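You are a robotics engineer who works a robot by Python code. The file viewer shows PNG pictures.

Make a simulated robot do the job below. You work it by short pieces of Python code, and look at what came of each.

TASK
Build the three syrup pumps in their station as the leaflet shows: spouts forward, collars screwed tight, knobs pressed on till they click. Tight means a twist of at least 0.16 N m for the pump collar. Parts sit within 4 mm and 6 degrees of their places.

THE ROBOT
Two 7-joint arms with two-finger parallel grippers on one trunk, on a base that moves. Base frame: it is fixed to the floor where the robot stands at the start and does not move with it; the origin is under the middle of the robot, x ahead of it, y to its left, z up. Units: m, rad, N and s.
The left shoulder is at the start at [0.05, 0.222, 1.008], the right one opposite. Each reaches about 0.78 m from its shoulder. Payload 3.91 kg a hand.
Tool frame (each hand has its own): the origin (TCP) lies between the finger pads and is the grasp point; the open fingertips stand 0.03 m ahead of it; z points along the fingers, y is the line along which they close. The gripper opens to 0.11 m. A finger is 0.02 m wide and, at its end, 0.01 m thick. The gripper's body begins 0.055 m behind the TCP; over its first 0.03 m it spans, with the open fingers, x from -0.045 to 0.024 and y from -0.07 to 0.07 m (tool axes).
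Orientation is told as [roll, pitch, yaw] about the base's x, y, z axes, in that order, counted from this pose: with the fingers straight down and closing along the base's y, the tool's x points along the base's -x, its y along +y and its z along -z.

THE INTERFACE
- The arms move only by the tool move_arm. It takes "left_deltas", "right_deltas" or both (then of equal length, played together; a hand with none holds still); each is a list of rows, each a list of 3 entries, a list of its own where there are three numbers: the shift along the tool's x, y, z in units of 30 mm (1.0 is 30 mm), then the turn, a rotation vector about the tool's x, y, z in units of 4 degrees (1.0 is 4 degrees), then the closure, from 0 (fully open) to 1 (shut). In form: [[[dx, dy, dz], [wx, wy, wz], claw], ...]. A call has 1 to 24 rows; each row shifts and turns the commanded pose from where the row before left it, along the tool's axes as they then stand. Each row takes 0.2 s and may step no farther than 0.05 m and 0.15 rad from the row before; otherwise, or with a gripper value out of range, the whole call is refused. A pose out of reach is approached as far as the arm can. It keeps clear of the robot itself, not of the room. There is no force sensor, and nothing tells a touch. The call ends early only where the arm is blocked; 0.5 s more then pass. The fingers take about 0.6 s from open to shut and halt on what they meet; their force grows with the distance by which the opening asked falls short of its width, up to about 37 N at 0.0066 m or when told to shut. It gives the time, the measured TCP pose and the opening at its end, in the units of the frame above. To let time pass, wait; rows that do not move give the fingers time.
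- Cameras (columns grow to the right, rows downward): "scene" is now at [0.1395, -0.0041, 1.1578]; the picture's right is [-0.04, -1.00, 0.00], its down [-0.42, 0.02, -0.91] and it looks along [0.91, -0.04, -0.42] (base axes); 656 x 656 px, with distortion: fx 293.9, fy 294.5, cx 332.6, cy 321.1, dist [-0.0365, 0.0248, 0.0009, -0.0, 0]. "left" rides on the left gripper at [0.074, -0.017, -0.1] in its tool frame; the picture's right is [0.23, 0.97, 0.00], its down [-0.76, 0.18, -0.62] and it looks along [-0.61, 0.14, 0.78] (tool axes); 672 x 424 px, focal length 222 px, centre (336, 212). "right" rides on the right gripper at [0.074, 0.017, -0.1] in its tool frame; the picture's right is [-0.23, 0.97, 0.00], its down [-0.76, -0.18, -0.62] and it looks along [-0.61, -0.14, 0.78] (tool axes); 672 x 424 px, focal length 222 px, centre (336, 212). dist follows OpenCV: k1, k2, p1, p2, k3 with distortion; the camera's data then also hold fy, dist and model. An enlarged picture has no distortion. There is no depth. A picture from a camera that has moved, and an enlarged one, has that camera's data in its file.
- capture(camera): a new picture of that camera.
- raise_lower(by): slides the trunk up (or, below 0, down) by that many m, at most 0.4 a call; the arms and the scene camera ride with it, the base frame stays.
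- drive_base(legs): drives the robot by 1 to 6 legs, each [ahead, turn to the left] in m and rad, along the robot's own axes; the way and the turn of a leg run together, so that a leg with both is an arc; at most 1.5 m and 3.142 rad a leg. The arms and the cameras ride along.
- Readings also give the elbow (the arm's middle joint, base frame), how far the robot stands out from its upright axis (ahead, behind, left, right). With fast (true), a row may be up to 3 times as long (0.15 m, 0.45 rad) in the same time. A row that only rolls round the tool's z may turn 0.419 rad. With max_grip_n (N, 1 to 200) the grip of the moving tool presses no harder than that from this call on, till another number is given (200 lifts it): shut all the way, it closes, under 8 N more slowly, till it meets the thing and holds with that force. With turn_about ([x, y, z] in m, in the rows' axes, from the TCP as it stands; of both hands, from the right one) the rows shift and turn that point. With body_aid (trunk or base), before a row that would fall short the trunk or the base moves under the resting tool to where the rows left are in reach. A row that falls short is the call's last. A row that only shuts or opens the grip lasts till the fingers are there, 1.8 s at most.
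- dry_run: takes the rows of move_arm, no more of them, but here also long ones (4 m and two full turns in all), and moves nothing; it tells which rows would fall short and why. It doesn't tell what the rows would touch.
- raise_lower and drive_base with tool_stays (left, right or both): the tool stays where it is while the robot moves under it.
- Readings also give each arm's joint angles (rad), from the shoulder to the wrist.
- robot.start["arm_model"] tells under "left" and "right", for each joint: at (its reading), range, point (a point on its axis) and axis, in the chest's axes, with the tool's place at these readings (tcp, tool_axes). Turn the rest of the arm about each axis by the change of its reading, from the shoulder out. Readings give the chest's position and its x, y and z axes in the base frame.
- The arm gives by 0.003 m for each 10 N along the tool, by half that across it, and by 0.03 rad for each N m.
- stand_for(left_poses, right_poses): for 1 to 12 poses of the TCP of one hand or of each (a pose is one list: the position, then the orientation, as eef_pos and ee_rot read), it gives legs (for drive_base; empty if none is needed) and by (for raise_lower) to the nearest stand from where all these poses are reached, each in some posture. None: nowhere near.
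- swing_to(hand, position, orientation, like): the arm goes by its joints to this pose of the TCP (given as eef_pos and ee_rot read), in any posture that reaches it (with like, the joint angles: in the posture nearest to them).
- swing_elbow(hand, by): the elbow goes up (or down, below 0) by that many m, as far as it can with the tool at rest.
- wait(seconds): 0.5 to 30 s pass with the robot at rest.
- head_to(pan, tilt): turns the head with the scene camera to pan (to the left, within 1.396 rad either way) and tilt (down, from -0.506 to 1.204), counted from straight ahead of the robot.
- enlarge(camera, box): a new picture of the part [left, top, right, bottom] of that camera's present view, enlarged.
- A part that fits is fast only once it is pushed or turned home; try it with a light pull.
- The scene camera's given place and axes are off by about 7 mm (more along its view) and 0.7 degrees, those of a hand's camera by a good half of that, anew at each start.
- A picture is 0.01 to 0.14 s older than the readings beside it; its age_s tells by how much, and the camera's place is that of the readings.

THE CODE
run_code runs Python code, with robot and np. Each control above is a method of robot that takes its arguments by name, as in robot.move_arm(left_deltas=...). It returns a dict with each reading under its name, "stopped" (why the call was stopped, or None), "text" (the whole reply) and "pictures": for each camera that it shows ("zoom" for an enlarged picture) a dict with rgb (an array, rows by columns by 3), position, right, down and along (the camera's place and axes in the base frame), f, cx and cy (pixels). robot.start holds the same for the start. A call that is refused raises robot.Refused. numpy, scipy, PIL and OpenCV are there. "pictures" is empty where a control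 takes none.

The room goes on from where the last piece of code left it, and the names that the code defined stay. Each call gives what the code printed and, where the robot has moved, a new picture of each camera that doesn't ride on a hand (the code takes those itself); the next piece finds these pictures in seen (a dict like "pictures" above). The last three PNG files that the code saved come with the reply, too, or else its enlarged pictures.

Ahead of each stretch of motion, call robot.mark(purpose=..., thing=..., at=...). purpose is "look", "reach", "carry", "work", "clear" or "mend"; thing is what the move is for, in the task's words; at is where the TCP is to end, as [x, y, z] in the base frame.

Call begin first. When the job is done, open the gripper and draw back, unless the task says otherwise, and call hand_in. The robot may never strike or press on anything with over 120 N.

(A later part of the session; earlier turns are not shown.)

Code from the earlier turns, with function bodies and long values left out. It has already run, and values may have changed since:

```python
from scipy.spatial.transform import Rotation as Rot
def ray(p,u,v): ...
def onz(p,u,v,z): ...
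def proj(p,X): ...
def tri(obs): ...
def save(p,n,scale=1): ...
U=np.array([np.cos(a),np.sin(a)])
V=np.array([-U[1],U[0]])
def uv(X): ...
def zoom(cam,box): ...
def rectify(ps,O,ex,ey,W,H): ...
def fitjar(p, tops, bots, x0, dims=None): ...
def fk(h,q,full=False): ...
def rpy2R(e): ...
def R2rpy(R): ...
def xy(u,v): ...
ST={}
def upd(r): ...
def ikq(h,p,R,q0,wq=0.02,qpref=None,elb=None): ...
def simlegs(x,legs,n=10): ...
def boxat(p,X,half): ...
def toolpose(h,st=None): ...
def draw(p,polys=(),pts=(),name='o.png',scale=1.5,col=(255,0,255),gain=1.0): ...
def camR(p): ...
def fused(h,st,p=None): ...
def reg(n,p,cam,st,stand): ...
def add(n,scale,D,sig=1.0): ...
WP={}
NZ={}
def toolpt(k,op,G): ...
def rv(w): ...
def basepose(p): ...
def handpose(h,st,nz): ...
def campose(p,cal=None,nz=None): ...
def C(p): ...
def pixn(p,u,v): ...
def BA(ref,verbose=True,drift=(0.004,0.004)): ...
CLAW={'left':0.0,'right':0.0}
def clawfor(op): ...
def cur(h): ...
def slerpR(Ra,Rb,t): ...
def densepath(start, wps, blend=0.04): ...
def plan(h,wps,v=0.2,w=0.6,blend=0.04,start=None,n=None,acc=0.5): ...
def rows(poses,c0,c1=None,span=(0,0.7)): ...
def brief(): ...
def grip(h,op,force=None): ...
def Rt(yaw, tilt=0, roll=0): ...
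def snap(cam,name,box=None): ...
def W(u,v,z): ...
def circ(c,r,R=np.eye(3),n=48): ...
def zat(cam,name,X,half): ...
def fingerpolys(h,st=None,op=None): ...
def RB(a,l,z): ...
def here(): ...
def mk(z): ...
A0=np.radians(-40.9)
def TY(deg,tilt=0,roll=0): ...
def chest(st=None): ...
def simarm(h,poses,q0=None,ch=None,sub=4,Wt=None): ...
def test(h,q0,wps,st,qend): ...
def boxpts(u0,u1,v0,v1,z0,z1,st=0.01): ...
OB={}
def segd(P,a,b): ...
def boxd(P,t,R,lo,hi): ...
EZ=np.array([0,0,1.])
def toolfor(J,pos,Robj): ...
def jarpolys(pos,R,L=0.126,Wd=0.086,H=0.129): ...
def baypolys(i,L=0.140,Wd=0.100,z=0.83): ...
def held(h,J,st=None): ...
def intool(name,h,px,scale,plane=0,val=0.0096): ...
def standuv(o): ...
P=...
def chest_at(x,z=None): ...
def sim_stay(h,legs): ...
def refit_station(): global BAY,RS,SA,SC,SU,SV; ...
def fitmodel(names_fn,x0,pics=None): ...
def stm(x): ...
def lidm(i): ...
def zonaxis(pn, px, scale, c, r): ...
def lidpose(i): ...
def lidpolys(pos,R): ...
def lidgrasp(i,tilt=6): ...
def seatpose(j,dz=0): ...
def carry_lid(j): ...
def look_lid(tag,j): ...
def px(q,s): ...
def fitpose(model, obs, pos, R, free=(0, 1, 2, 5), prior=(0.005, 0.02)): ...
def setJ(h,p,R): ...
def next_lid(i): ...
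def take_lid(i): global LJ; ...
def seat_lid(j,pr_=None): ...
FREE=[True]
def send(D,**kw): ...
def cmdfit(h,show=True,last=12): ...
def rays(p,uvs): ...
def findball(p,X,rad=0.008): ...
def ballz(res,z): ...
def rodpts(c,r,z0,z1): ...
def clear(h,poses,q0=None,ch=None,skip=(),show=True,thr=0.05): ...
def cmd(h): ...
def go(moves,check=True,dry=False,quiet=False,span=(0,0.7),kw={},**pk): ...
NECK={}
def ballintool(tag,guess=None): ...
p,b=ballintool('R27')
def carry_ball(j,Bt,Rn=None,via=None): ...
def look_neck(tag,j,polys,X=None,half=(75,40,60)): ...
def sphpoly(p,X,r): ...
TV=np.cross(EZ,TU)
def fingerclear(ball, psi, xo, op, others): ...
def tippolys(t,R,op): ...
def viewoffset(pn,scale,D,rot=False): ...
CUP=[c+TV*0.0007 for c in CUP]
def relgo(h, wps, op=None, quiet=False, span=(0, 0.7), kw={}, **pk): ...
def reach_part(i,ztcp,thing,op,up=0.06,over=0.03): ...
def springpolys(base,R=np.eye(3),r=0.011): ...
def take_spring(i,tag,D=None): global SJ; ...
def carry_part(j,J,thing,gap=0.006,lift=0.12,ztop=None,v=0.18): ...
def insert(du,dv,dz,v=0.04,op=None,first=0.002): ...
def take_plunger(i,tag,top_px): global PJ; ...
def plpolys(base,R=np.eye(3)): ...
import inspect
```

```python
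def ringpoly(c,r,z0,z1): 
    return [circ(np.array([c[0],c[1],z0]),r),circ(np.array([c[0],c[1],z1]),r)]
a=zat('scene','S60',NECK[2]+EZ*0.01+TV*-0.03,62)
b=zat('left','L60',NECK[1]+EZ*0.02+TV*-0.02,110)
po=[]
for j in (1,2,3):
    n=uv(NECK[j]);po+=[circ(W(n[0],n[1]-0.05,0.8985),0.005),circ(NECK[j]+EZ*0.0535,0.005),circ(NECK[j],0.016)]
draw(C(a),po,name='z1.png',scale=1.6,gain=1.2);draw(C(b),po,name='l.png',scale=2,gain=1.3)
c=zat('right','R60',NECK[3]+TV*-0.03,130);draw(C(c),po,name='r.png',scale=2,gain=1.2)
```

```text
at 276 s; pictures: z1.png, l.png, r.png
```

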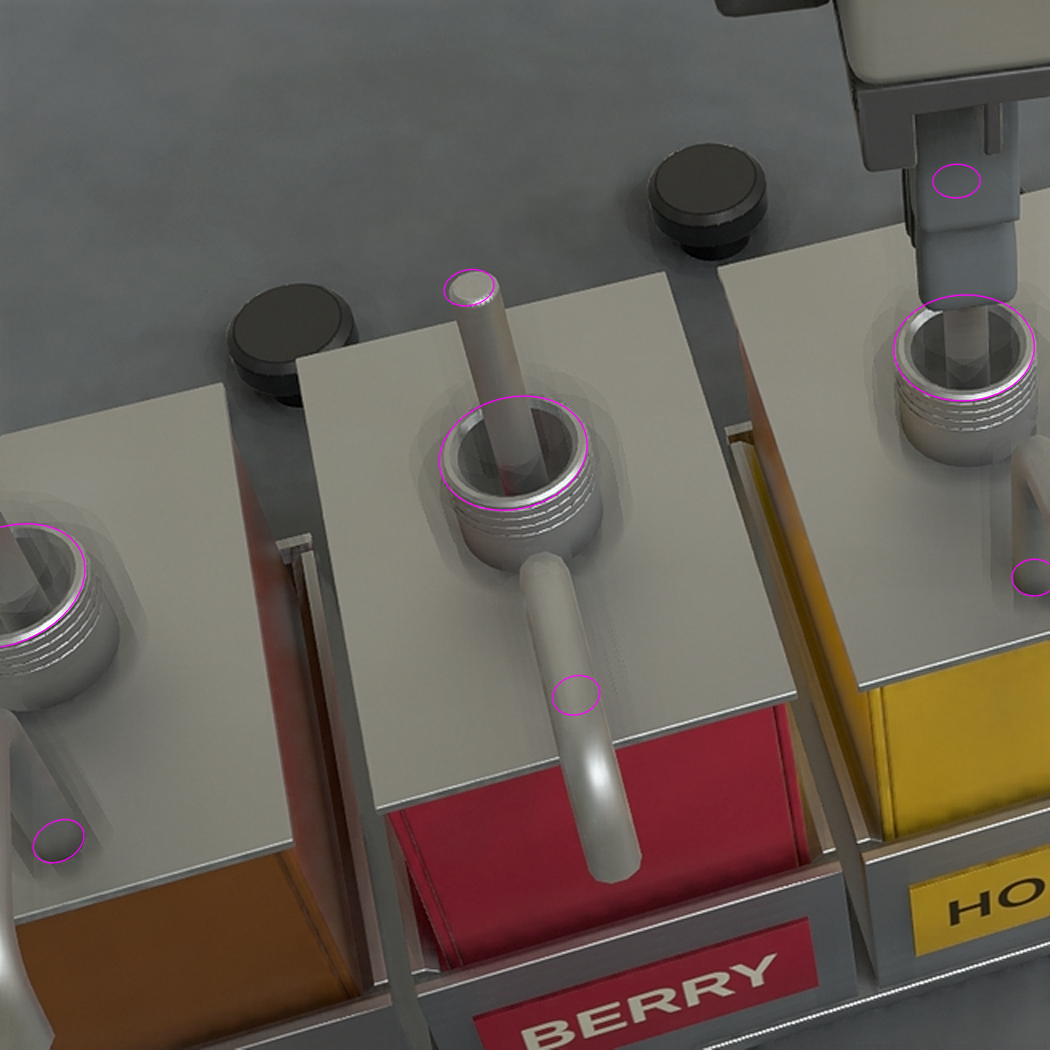

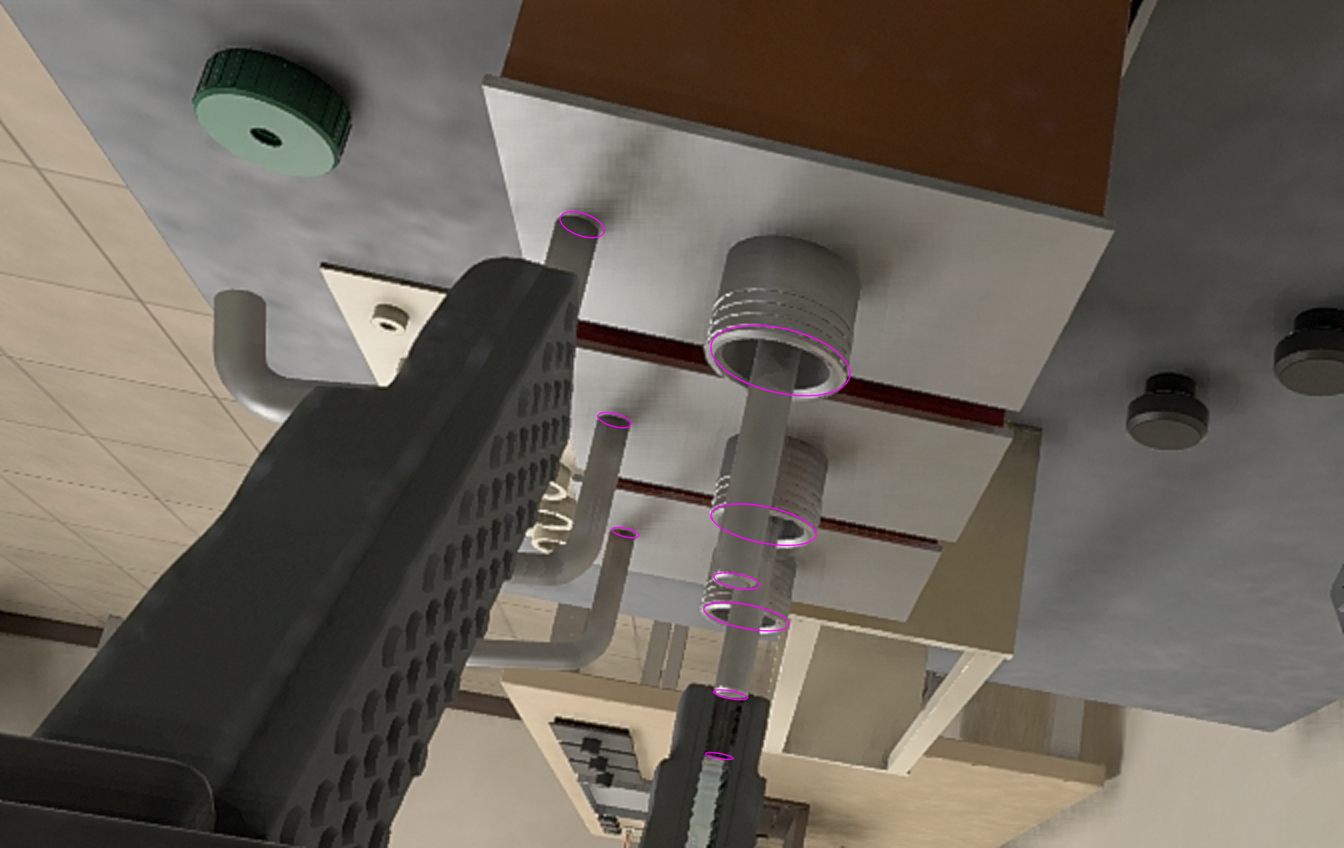

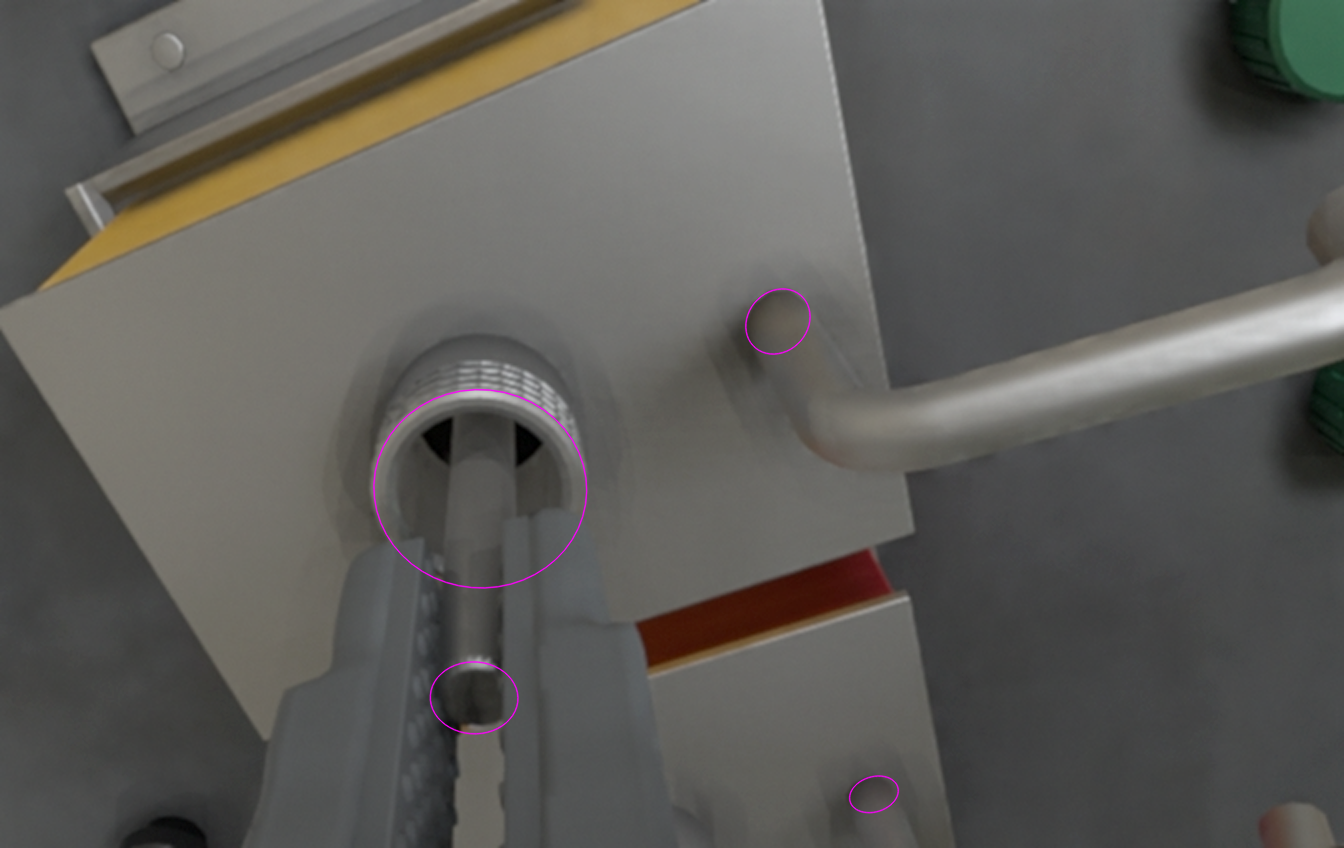

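```python
print({k:(uv(v.min(0)).round(3) if 0 else np.array([uv(x) for x in v]).min(0).round(3),np.array([uv(x) for x in v]).max(0).round(3)) for k,v in OB.items()})
OB.pop('plunger1',None)
OB['rod3']=rodpts(NECK[3],0.005,0.925,0.977)
t0,R0_=cmd('right')
for nm in ['c1n']:
  for psi in (172,140,110):
    tg=WP[nm].copy();tg[2]=0.7925
    wps=[(t0+EZ*0.045,None),(np.array([tg[0],tg[1],1.03])-TV*0.012,TY(psi)),(tg+EZ*0.04-TV*0.004,TY(psi)),(tg,TY(psi))]
    print(psi);clear('right',plan('right',wps,blend=0.035),skip=['rod3'])
# stroke
for j in (3,2,1):
    tg=NECK[j].copy();tg[2]=0.942
    ps=plan('right',[(t0+EZ*0.05,None),(tg+EZ*0.09,TY(240)),(tg+EZ*0.09,TY(310)),(tg,TY(310))],blend=0.02)
    q=clear('right',ps,skip=['rod%d'%j])
    ps=[(tg,TY(a)) for a in np.arange(310,20,-8)]
    clear('right',ps,q0=q,skip=['rod%d'%j])
# dry run of rolls where the hand is now
for sgn,ang in ((1,150),(-1,138)):
    o=robot.dry_run(right_deltas=[[[0,0,0],[0,0,sgn*ang/4/12],0.9]]*12);print(sgn,o['text'][:600])
```

```text
{'leaflet': (array([0.055, 0.052, 0.76 ]), array([0.485, 0.202, 1.025])), 'station': (array([0.563, 0.222, 0.76 ]), array([0.873, 0.363, 0.83 ])), 'rack': (array([0.944, 0.3  , 0.76 ]), array([1.29 , 0.425, 0.885])), 'lefthand': (array([0.28 , 0.24 , 0.995]), array([0.47, 0.4 , 1.25])), 'pumps': (array([0.567, 0.165, 0.83 ]), array([0.867, 0.358, 0.958])), 'rod1': (array([0.606, 0.288, 0.925]), array([0.616, 0.297, 0.977])), 'rod2': (array([0.714, 0.288, 0.925]), array([0.724, 0.298, 0.977]))}
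172
right N 15 maxerr 0.0 q [ 0.89  0.69 -1.79  2.05  0.77 -1.29  0.22] margin [1.59 1.09 0.77 0.02 1.39 0.3  2.59] elbow [1.074 0.094 1.075] {'pumps': (0.015, 'body', 13)}
140
right N 15 maxerr 0.0 q [ 0.87  0.69 -1.77  2.05  0.77 -1.3   0.77] margin [1.59 1.09 0.79 0.03 1.4  0.28 2.04] elbow [1.075 0.091 1.073] {'pumps': (0.014, 'body', 13)}
110
right N 19 maxerr 0.0 q [ 0.86  0.69 -1.76  2.04  0.76 -1.31  1.29] margin [1.59 1.09 0.81 0.02 1.4  0.27 1.52] elbow [1.075 0.089 1.071] {'pumps': (0.027, 'wrist', 19)}
right N 27 maxerr 0.0 q [ 1.29  0.68 -1.52  1.66  1.35 -1.47 -2.74] margin [1.52 1.08 1.04 0.79 1.38 0.33 0.26] elbow [1.067 0.142 1.167] {'pumps': (0.039, 'body', 27), 'rod2': (0.043, 'body', 27)}
right N 36 maxerr 0.0 q [ 0.98  0.61 -1.08  1.66  1.1  -1.72  2.19] margin [1.68 1.01 1.05 0.86 1.52 0.28 0.4 ] elbow [1.053 0.122 1.098] {'pumps': (0.039, 'body', 36), 'rod2': (0.031, 'body', 30)}
right N 27 maxerr 0.0 q [ 1.33  0.37 -1.56  1.46  1.35 -1.47 -2.63] margin [1.5  0.77 1.01 0.8  1.39 0.33 0.37] elbow [0.98  0.174 1.164] {'pumps': (0.039, 'body', 27), 'rod1': (0.045, 'body', 27), 'rod3': (0.043, 'body', 27)}
right N 36 maxerr 0.0 q [ 1.    0.29 -1.07  1.46  0.98 -1.78  2.27] margin [1.64 0.69 1.02 1.05 1.51 0.22 0.51] elbow [0.961 0.145 1.082] {'pumps': (0.039, 'body', 36), 'rod1': (0.034, 'body', 25), 'rod3': (0.031, 'body', 30)}
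right N 27 maxerr 0.0 q [ 1.35  0.01 -1.58  1.11  1.38 -1.46 -2.62] margin [1.47 0.41 0.99 0.8  1.39 0.33 0.38] elbow [0.874 0.176 1.166] {'pumps': (0.039, 'body', 27), 'rod2': (0.045, 'body', 27)}
right N 36 maxerr 0.0 q [ 1.11 -0.03 -1.18  1.11  0.98 -1.69  2.31] margin [1.62 0.37 1.   1.07 1.49 0.31 0.52] elbow [0.864 0.154 1.108] {'lefthand': (0.031, 'cam', 36), 'pumps': (0.039, 'body', 36), 'rod2': (0.034, 'body', 25)}
1 every row is in reach
-1 every row is in reach
at 276 s; pictures: scene
```

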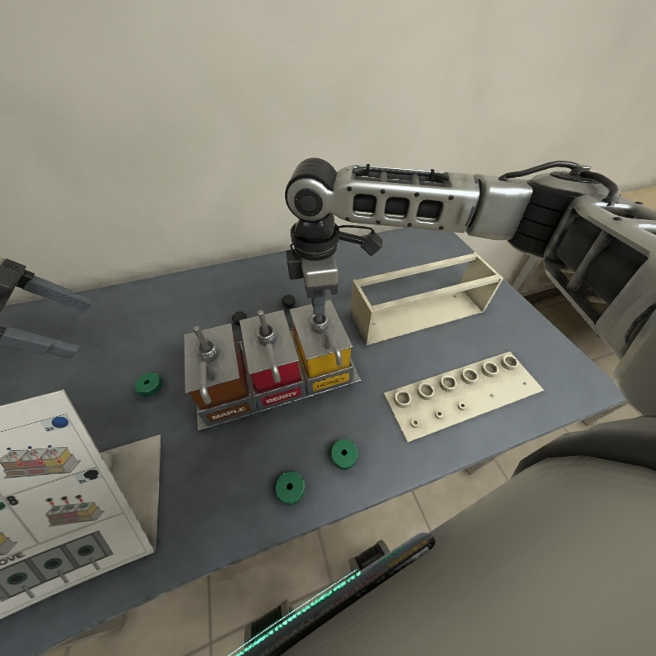

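```python
t0,R0_=cmd('right')
tg=WP['c1n'].copy();tg[2]=0.7925
RC=TY(125)
wps=[(t0+EZ*0.04,None),(W(0.785,0.13,1.015),TY(140)),(W(0.785,0.08,0.94),RC),(tg+EZ*0.035,RC)]
ps=plan('right',wps+[(tg,RC)],blend=0.035,start=(t0,R0_));clear('right',ps,skip=['rod3'])
def tipclear(h,ps,op,skip=()):
    best=(9,)
    for i,(t,R) in enumerate(ps):
        for n,Pn in OB.items():
            if n in skip: continue
            o=op[i] if hasattr(op,'__len__') else op
            for s in (1,-1):
                lo,hi=sorted([s*o/2,s*(o/2+0.015)])
                d=boxd(Pn,t,R,[-0.01,lo,-0.055],[0.01,hi,0.03])
                if d<best[0]: best=(round(float(d),4),n,i)
    return best
print(tipclear('right',ps,0.07,skip=['rod3']))
assert tipclear('right',ps,0.07,skip=['rod3'])[0]>0.008
robot.mark(purpose='clear',thing='third plunger',at=list(map(float,t0+EZ*0.04)))
grip('right',0.028);FREE[0]=True
robot.mark(purpose='reach',thing='green collar for the honey pump',at=tg.tolist())
go({'right':(wps,0.07)},blend=0.035,span=(0.1,0.6))
p=zat('right','R61',WP['c1n'],120)
def colpolys(top,R=np.eye(3)):
    return [circ(top,0.025,R),circ(top,0.00575,R),circ(top-R[:,2]*0.019,0.025,R)]
draw(C(p),colpolys(WP['c1n']),name='r.png',scale=2,gain=1.2)
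a=zat('scene','S61',NECK[3]+EZ*0.03,36);draw(C(a),[circ(NECK[3]+EZ*0.0535,0.005),circ(NECK[3],0.016)],name='z1.png',scale=1.3,gain=1.2)
```

```text
right N 15 maxerr 0.0 q [ 0.85  0.69 -1.75  2.05  0.76 -1.31  1.02] margin [1.6  1.09 0.82 0.16 1.43 0.31 1.85] elbow [1.076 0.087 1.07 ] {'pumps': (0.023, 'body', 11)}
(0.0, 'pumps', 0)
Traceback (most recent call last):
  File "code99", line 18, in <module>
    assert tipclear('right',ps,0.07,skip=['rod3'])[0]>0.008
           ^^^^^^^^^^^^^^^^^^^^^^^^^^^^^^^^^^^^^^^^^^^^^^^^
AssertionError
at 276 s; pictures: none, as the robot has not moved
```

```python
ps=plan('right',wps,blend=0.035,start=(t0,R0_));N=len(ps)-1
span=(0.25,0.7)
ops=[0.028+(0.07-0.028)*np.clip((i/N-span[0])/(span[1]-span[0]),0,1) for i in range(N+1)]
tc=tipclear('right',ps,ops,skip=['rod3']);print(tc,[uv(p[0]).round(3).tolist() for p in ps])
assert tc[0]>0.008
robot.mark(purpose='clear',thing='third plunger',at=list(map(float,t0+EZ*0.04)))
grip('right',0.028);FREE[0]=True
robot.mark(purpose='reach',thing='green collar for the honey pump',at=tg.tolist())
go({'right':(wps,0.07)},blend=0.035,span=span)
p=zat('right','R61',WP['c1n'],120)
def colpolys(top,R=np.eye(3)):
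    return [circ(top,0.025,R),circ(top,0.00575,R),circ(top-R[:,2]*0.019,0.025,R)]
draw(C(p),colpolys(WP['c1n']),name='r.png',scale=2,gain=1.2)
a=zat('scene','S61',NECK[3]+EZ*0.03,36);draw(C(a),[circ(NECK[3]+EZ*0.0535,0.005),circ(NECK[3],0.016)],name='z1.png',scale=1.3,gain=1.2)
```

```text
(0.0097, 'pumps', 0) [[0.821, 0.29, 0.983], [0.821, 0.29, 0.99], [0.821, 0.289, 1.013], [0.817, 0.27, 1.022], [0.809, 0.238, 1.02], [0.802, 0.205, 1.019], [0.794, 0.172, 1.017], [0.789, 0.147, 1.014], [0.785, 0.119, 0.997], [0.785, 0.097, 0.966], [0.787, 0.083, 0.931], [0.791, 0.082, 0.893], [0.796, 0.083, 0.858], [0.8, 0.084, 0.835], [0.801, 0.085, 0.828]]
right opening 0.0276
right uvz [0.8018 0.0846 0.8274] rpy [ -0.21  -0.13 125.24] op 0.0704 elbow [1.081 0.094 1.082] q [0.899, 0.724, -1.714, 2.155, 0.81, -1.396, 1.04] t 280.3
at 280 s; pictures: scene, r.png, z1.png
```

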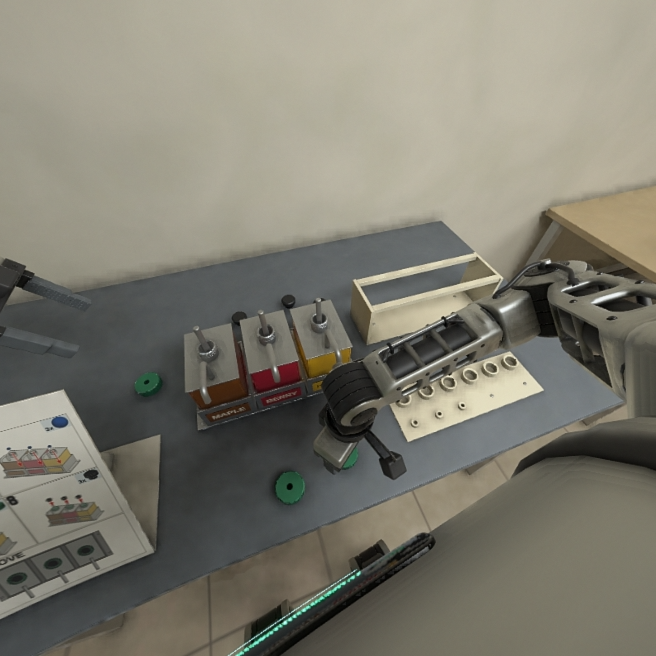

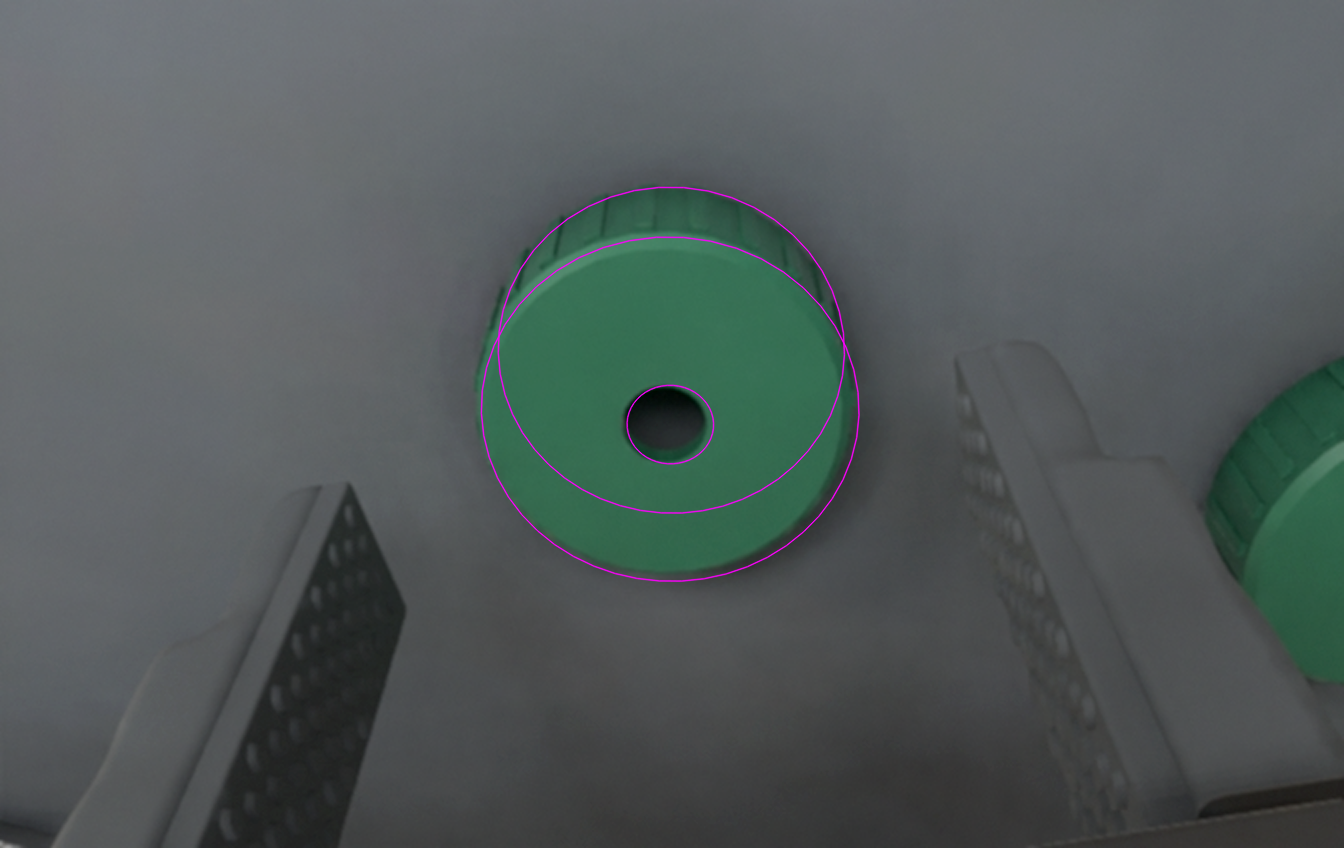

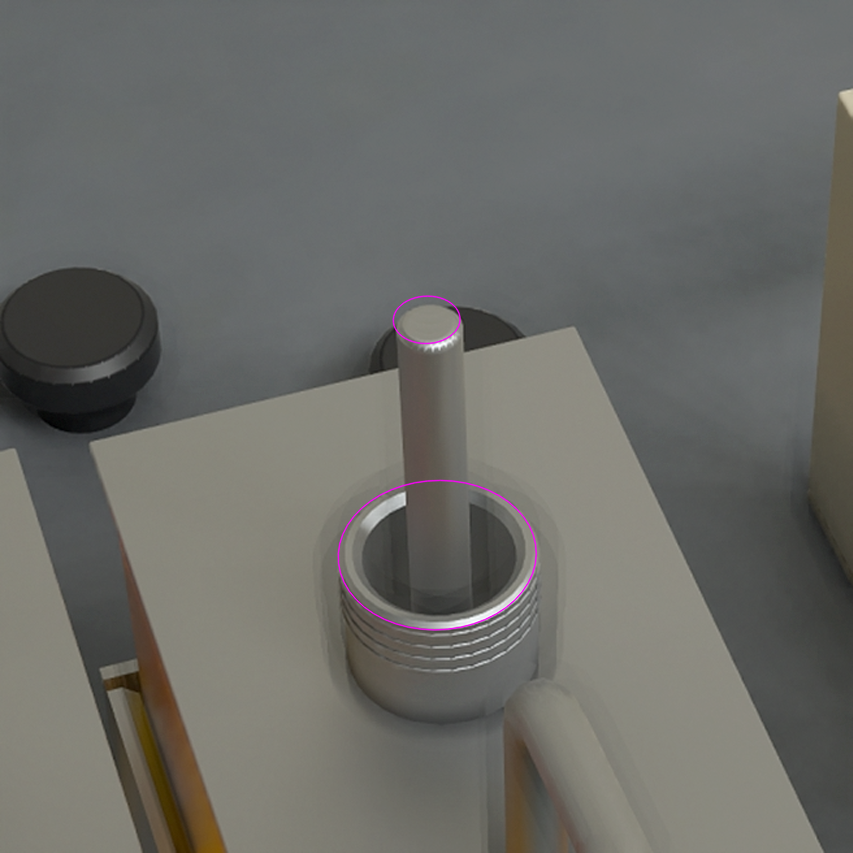

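```python
ctop=onz(C('R61'),*px((666,423.5),2),0.7788);print(uv(ctop))
tg=ctop.copy();tg[2]=0.7928
relgo('right',[(tg+EZ*0.02,RC),(tg,RC)],op=0.06,v=0.06,blend=0.004)
grip('right',0,force=12)
p=zat('right','R62',ctop,120);t,R=handpose('right',ST,NZ)
print('hand',uv(t),np.degrees(R2rpy(R)-[0,0,A0]),'collar in tool',R.T@(ctop-t))
draw(C(p),colpolys(ctop),name='r.png',scale=2,gain=1.2)
```

```text
[0.8011 0.0845 0.7788]
right uvz [0.8015 0.0843 0.7932] rpy [ -0.01   0.13 124.81] op 0.0597 lag [ 1.3 -0.3  0.2] q [0.841, 0.698, -1.735, 2.051, 0.759, -1.323, 1.016] t 282.0
right opening 0.0491
hand [0.8015 0.0842 0.7926] [  0.0198   0.1091 124.7838] collar in tool [-0.0005  0.0001  0.0138]
at 283 s; pictures: scene, r.png
```

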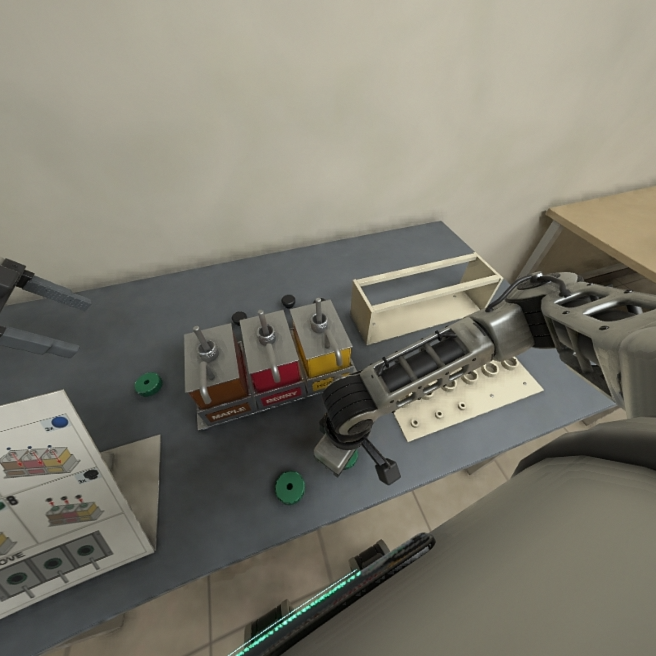

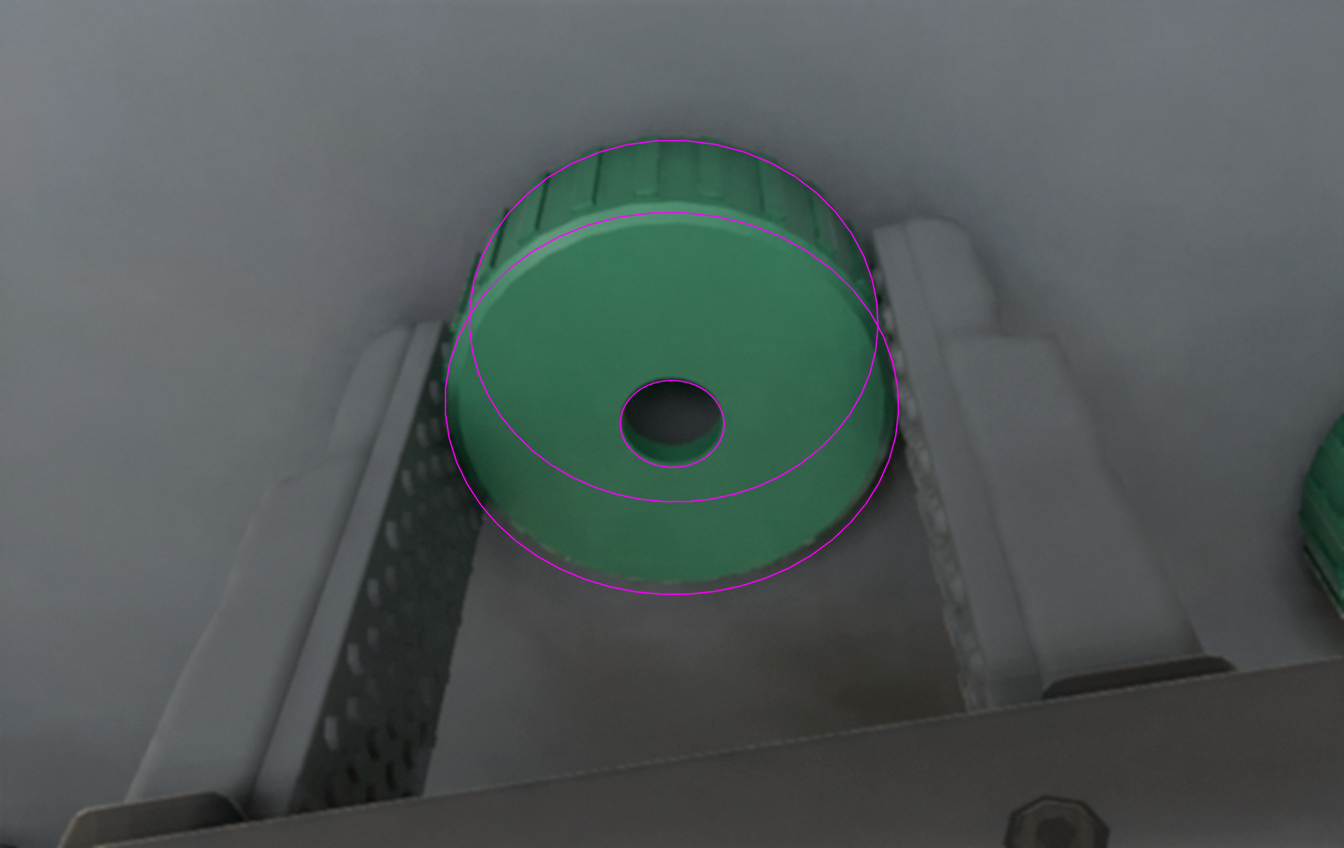

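```python
CJ=(R.T@(ctop-t)+np.array([0.0002,0,0]),R.T@np.eye(3))
CT=CJ[0].copy()
def coltool(top,psi):
    Rr=TY(psi);return top-Rr@CT,Rr
def carry_collar(j,psi0,psi1,thing,mid):
    t0,R0_=cmd('right');tb,Rb=coltool(NECK[j]+EZ*(0.0532+0.004+0.004),psi1)
    robot.mark(purpose='carry',thing=thing,at=coltool(NECK[j]+EZ*0.008,psi1)[0].tolist())
    f=lambda a:TY(psi0+(psi1-psi0)*a)
    wps=[(t0+EZ*0.03,None),(mid[0],f(0.25)),(mid[1],f(0.52)),(np.array([tb[0],tb[1],1.035]),Rb),(tb,Rb)]
    ps_=plan('right',wps,blend=0.022,start=(t0,R0_),w=0.7);clear('right',ps_)
    low=min([(round(float(boxd(Pn,t,R,[-0.025,-0.04,0.0],[0.025,0.04,0.033])),4),n,i) for i,(t,R) in enumerate(ps_) for n,Pn in OB.items() if n!='rod%d'%j]);print('part clearance',low)
    print([uv(p[0]).round(3).tolist() for p in ps_[-8:]])
    assert low[0]>0.008
    return go({'right':(wps,None)},blend=0.022,w=0.7)
carry_collar(3,125,305,'green collar for the honey pump',[W(0.785,0.078,0.93),W(0.785,0.125,1.02)])
def look_collar(tag,j,h='right',side='left',half=(70,30,50)):
    snap(h,'tmp'+tag);t,R=handpose(h,ST,NZ);top=t+R@CT;Rr=R@np.diag([1,-1,-1])
    rod=NECK[j]+EZ*0.0532
    print('collar top',uv(top),'rod',uv(rod),'d',((uv(top)-uv(rod))*1000).round(1))
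    po=colpolys(top,Rr)+[circ(rod,0.005),circ(NECK[j],0.016)]
    pr=zat(h,'R'+tag,top,half[0]);ps=zat('scene','S'+tag,top-EZ*0.015,half[1])
    draw(C(pr),po,name='r.png',scale=1.5,gain=1.2);draw(C(ps),po,name='z1.png',scale=1.3,gain=1.2)
    if side:
        pl=zat(side,'L'+tag,top-EZ*0.015,half[2]);draw(C(pl),po,name='l.png',scale=1.5,gain=1.3)
look_collar('63',3)
```

```text
right N 27 maxerr 0.0 q [ 1.47  0.7  -1.58  1.7   1.48 -1.51 -2.63] margin [1.44 1.09 0.84 0.15 1.32 0.42 0.37] elbow [1.071 0.147 1.207] {'pumps': (0.013, 'body', 5)}
part clearance (0.0084, 'pumps', 27)
[[0.805, 0.219, 1.028], [0.809, 0.234, 1.03], [0.812, 0.249, 1.031], [0.815, 0.265, 1.033], [0.818, 0.276, 1.034], [0.82, 0.288, 1.029], [0.821, 0.291, 1.005], [0.821, 0.291, 0.997]]
right uvz [0.82   0.2908 0.9966] rpy [ -0.    -0.19 -54.91] op 0.0491 elbow [1.07  0.148 1.2  ] q [1.435, 0.698, -1.536, 1.7, 1.463, -1.534, -2.637] t 289.6
collar top [0.8207 0.2912 0.9824] rod [0.8213 0.2905 0.9755] d [-0.6  0.7  6.9]
at 290 s; pictures: scene, r.png, z1.png, l.png
```

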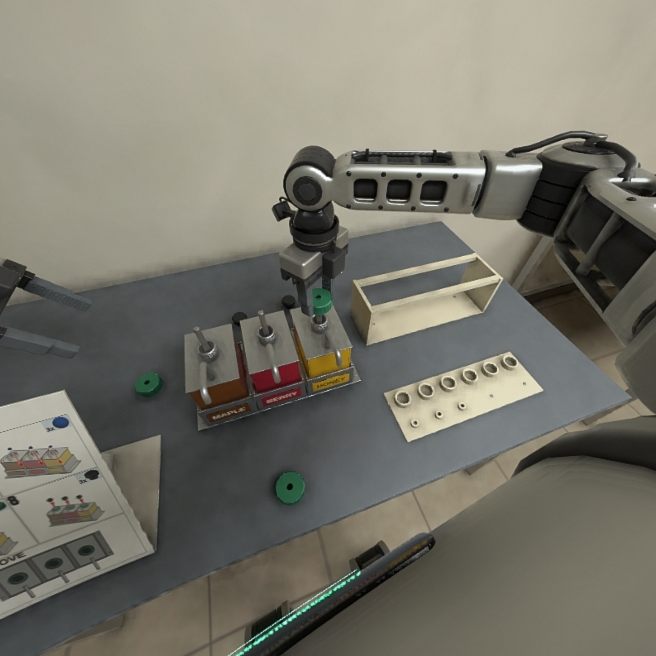

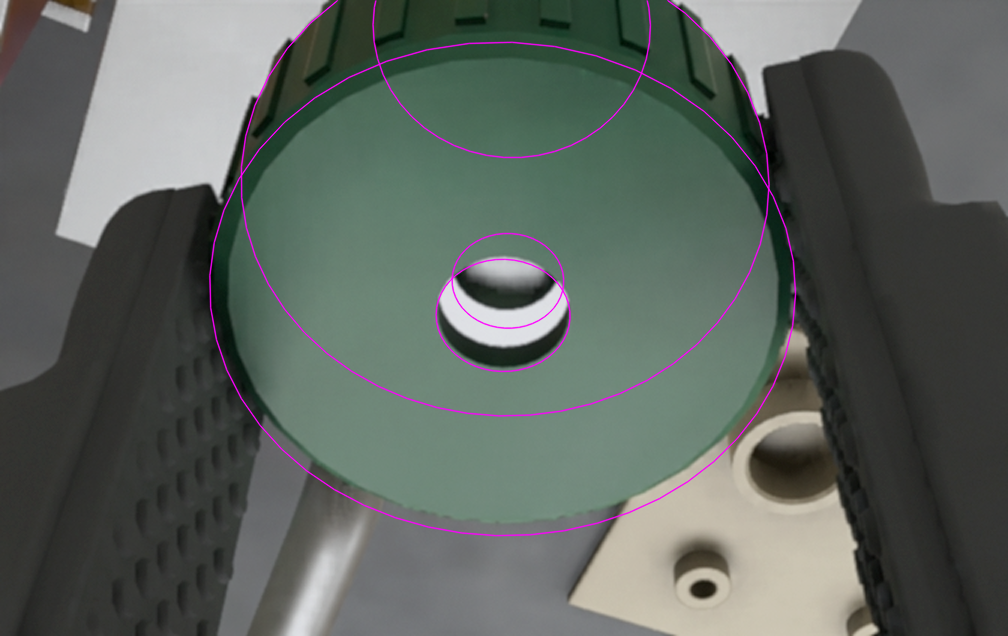

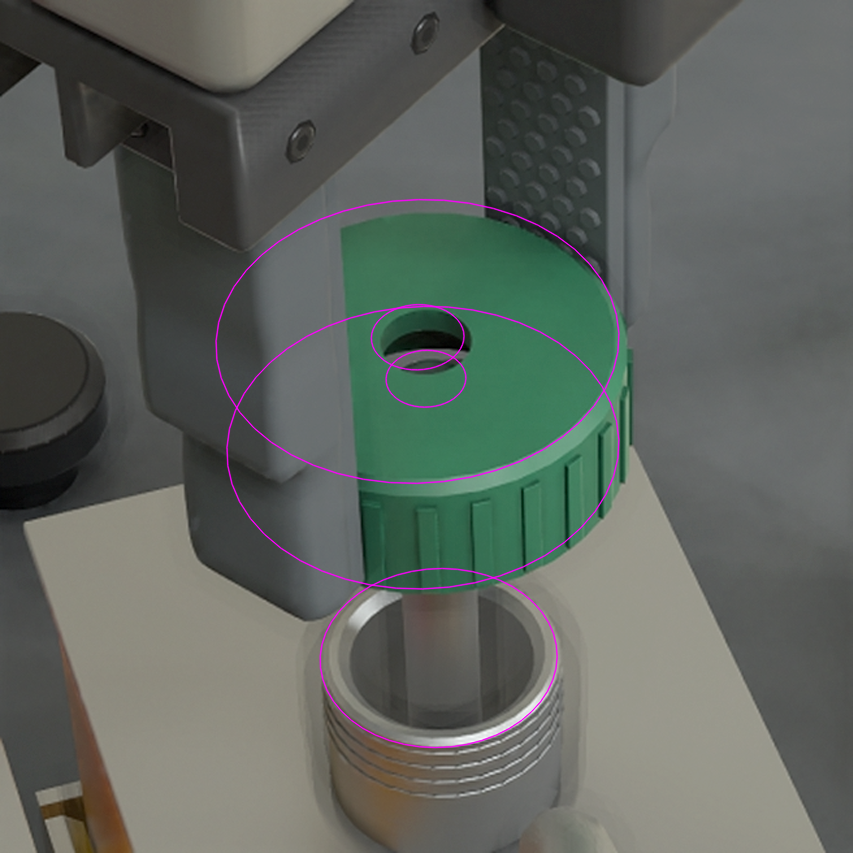

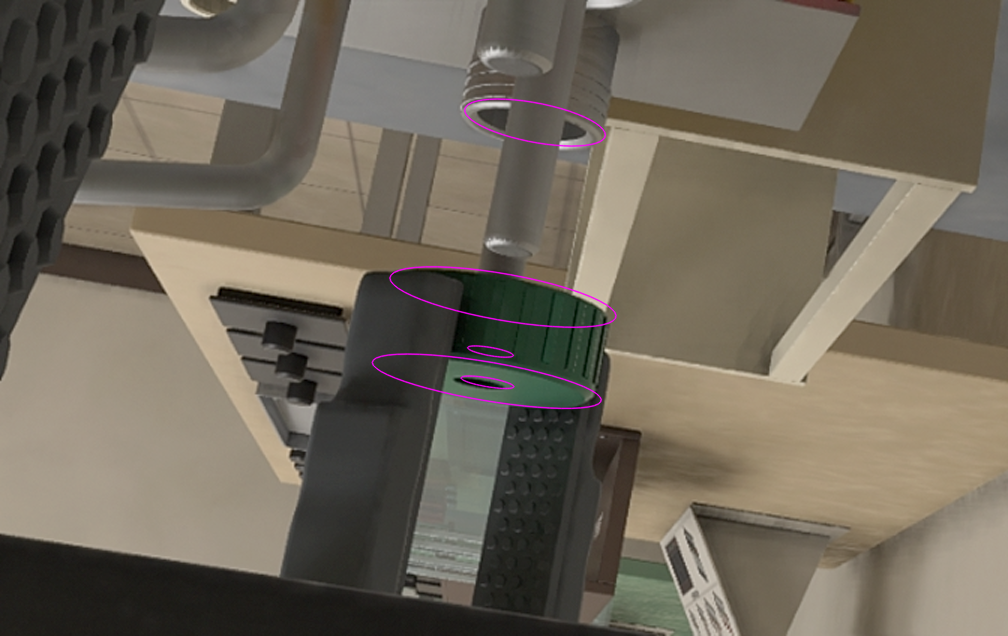

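```python
FREE[0]=False
t,R=handpose('right',ST,NZ);ztop=(t+R@CT)[2]
dz=ztop-(NECK[3][2]+0.014);print(dz)
lag=insert(0.0002,0.0,dz,v=0.035)
look_collar('64',3,half=(110,30,50))
```

```text
0.046095553154359536
uvz [0.8201 0.2912 0.9521] lag [-1.1  0.3  0.8] op 0.0491
collar top [0.8206 0.292  0.938 ] rod [0.8213 0.2905 0.9755] d [ -0.7   1.5 -37.5]
at 292 s; pictures: scene, r.png, z1.png, l.png
```

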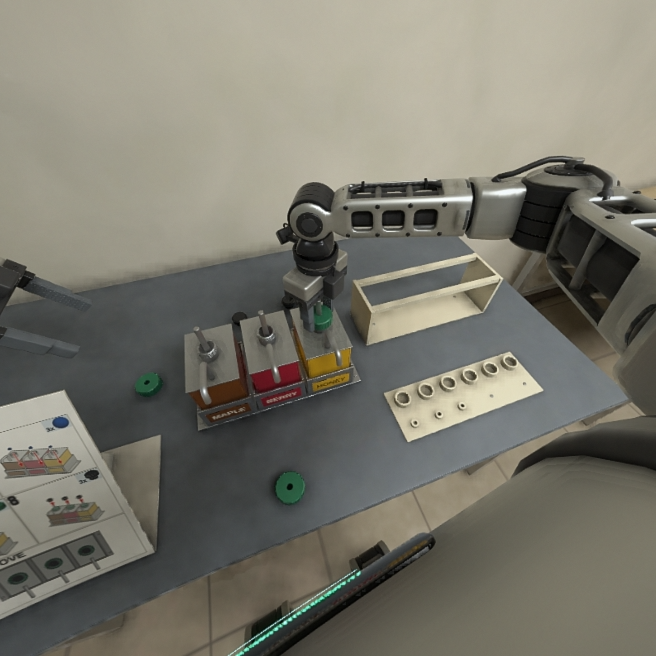

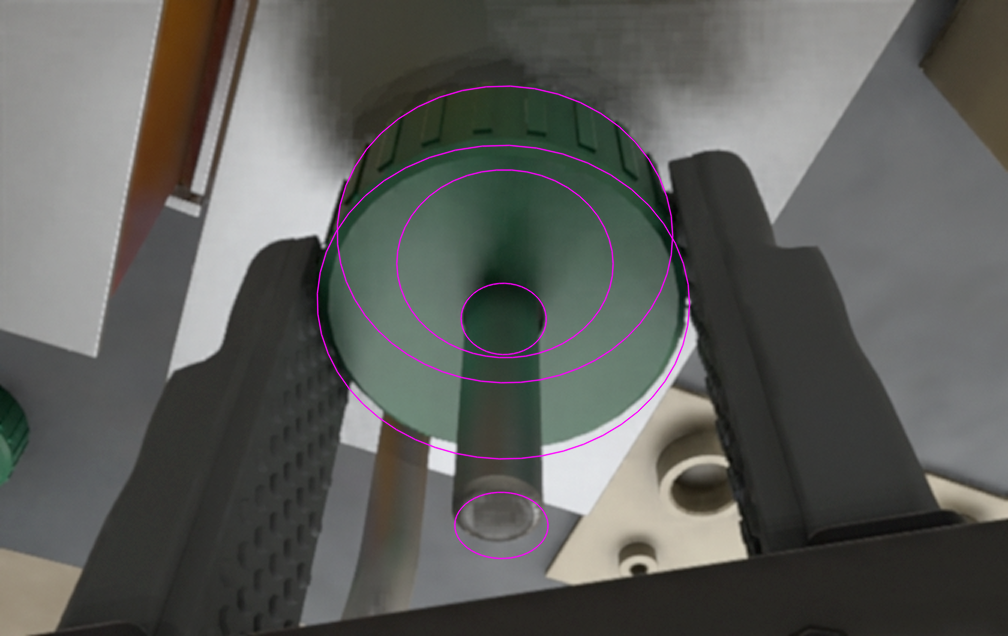

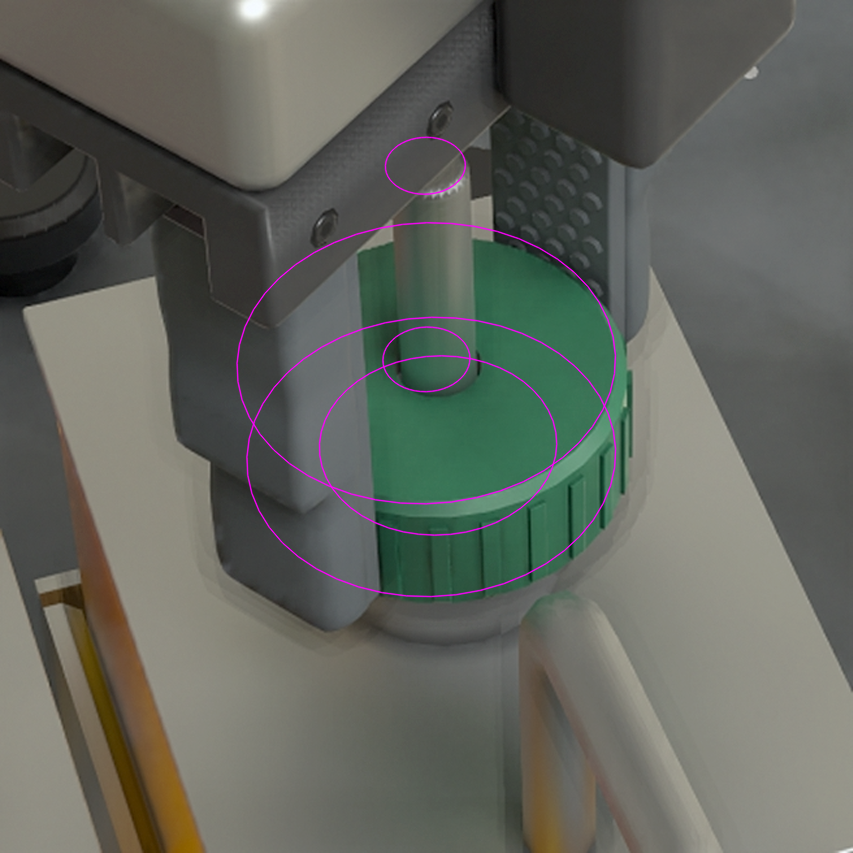

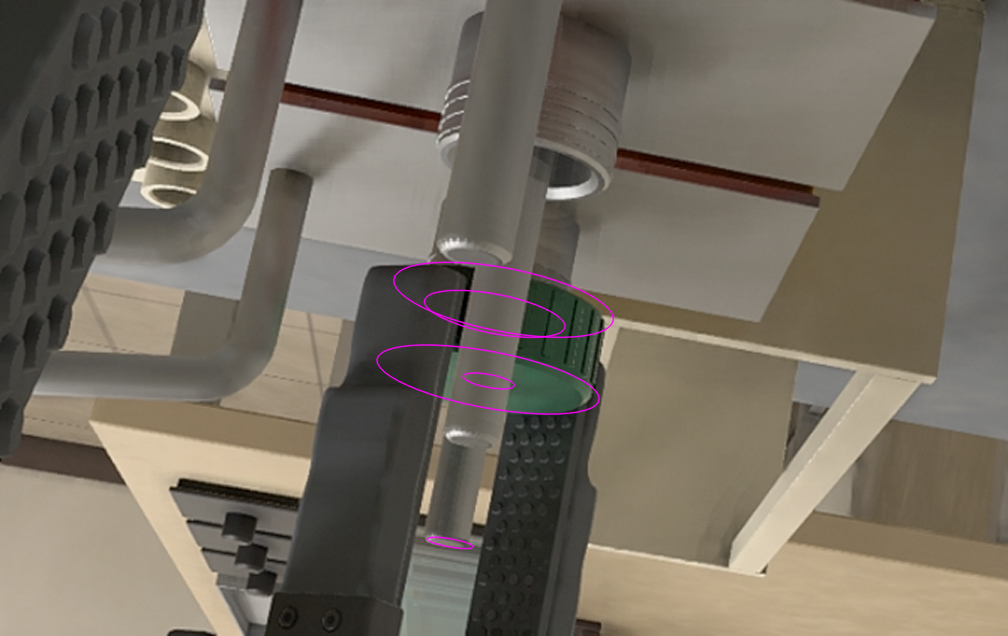

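```python
def jpose(h,st=None):
    st=ST if st is None else st
    return fused(h,st,None)
def rstep(h,dz=0,turn=0,n=None,claw=None,dxy=(0,0),rate=20,ease=True,**kw):
    # dz down (m), turn clockwise from above (deg); along the tool axis
    n=max(1,int(np.ceil(abs(turn)/rate))+(1 if abs(turn)>rate else 0),int(np.ceil(abs(dz)/0.004))) if n is None else n
    w=np.ones(n)
    if ease and n>2: w[0]=w[-1]=0.5
    w/=w.sum();c=CLAW[h] if claw is None else claw
    return send({h:[[[0,0,dz*x/0.03],[0,0,turn*x/4],c] for x in w]},**kw)
def lagrep(h='right'):
    t,R=jpose(h);tc,Rc=cmd(h);d=t-tc;w=Rot.from_matrix(R@Rc.T).as_rotvec()
    print('uvz',uv(t),'psi',np.degrees(R2rpy(R)-[0,0,A0]).round(2),'lag mm',(np.r_[d[:2]@U,d[:2]@V,d[2]]*1000).round(1),'rot lag mrad',(w*1000).round(1),'op',ST[h+'_opening'],'q',ST[h+'_joint angles'],'t',ST['t'])
    return d,w
lagrep()
rstep('right',0.0035,n=2);lagrep()
p=zat('right','R65',cur('right')[0]-EZ*0.014,110)
```

```text
uvz [0.8201 0.2912 0.9521] psi [  0.12  -0.12 -54.87] lag mm [-1.1  0.3  0.8] rot lag mrad [-1.9 -1.7  2.1] op 0.0491 q [1.354, 0.684, -1.569, 1.665, 1.389, -1.456, -2.649] t 291.8
uvz [0.82   0.291  0.9521] psi [  0.12  -0.04 -54.9 ] lag mm [-1.1  0.1  4.3] rot lag mrad [-0.5 -1.7  1.6] op 0.0491 q [1.353, 0.684, -1.569, 1.665, 1.388, -1.454, -2.649] t 292.4
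at 292 s; pictures: scene, 570_zoom.png
```

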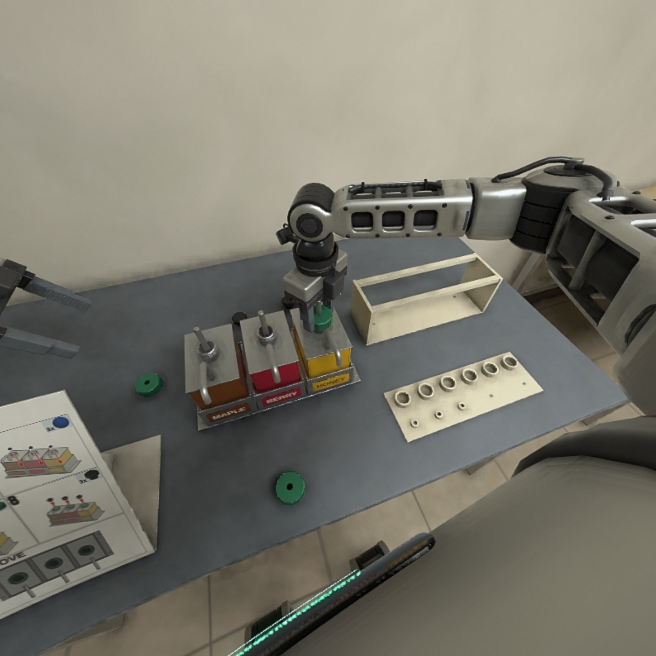

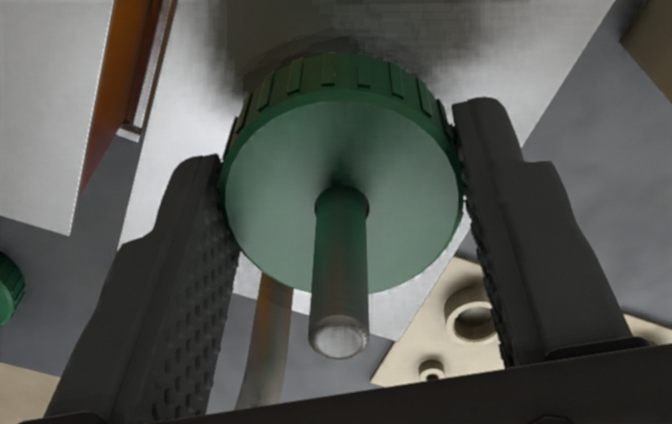

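```python
robot.mark(purpose='work',thing='screw the collar on the honey pump',at=list(map(float,NECK[3]+EZ*0.018)))
rstep('right',0.0,turn=120);lagrep()
p=zat('right','R66',cur('right')[0]-EZ*0.014,110)
```

```text
uvz [0.8213 0.2903 0.9512] psi [ -0.04   0.18 185.43] lag mm [ 0.2 -0.5  3.5] rot lag mrad [-0.8 -2.7  7.3] op 0.0491 q [1.29, 0.682, -1.484, 1.667, 1.344, -1.504, -0.569] t 294.2
at 294 s; pictures: scene, 574_zoom.png
```

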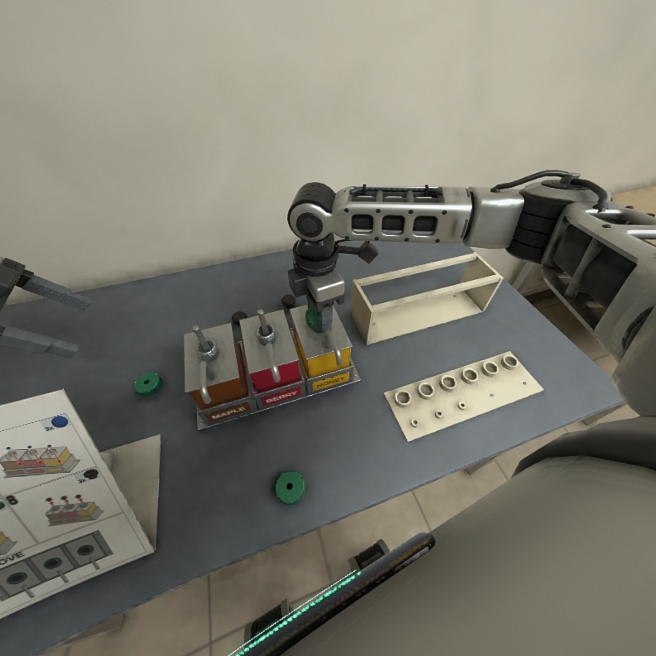

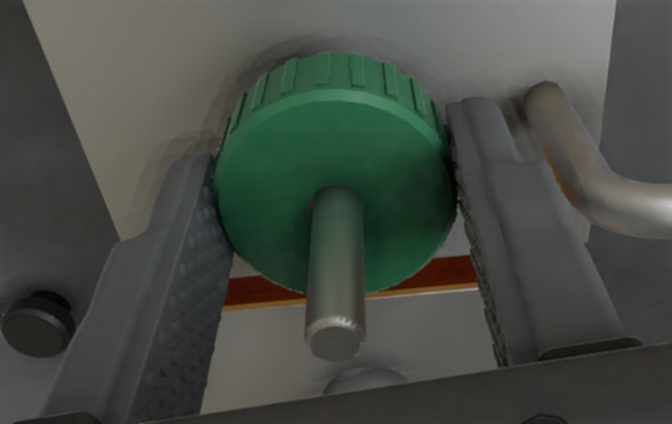

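```python
rstep('right',0.0,turn=160);lagrep()
BOX=[226,170,446,309]
def ribs(tag,h='right'):
    p=snap(h,tag,BOXH[h]);return p
pp=snap('right','tmp67');q=proj(C(pp),cur('right')[0]-EZ*0.014);print(q)
p=zat('right','R67',cur('right')[0]-EZ*0.014,110)
p=zat('left','L67',NECK[3],50)
```

```text
uvz [0.8204 0.2905 0.9498] psi [-0.    0.06 25.17] lag mm [-0.8 -0.3  2.1] rot lag mrad [0.7 1.3 2.8] op 0.0491 q [1.136, 0.66, -1.271, 1.667, 1.236, -1.625, 2.192] t 296.4
[[330.6867 192.7895]]
at 296 s; pictures: scene, 579_zoom.png, 581_zoom.png
```

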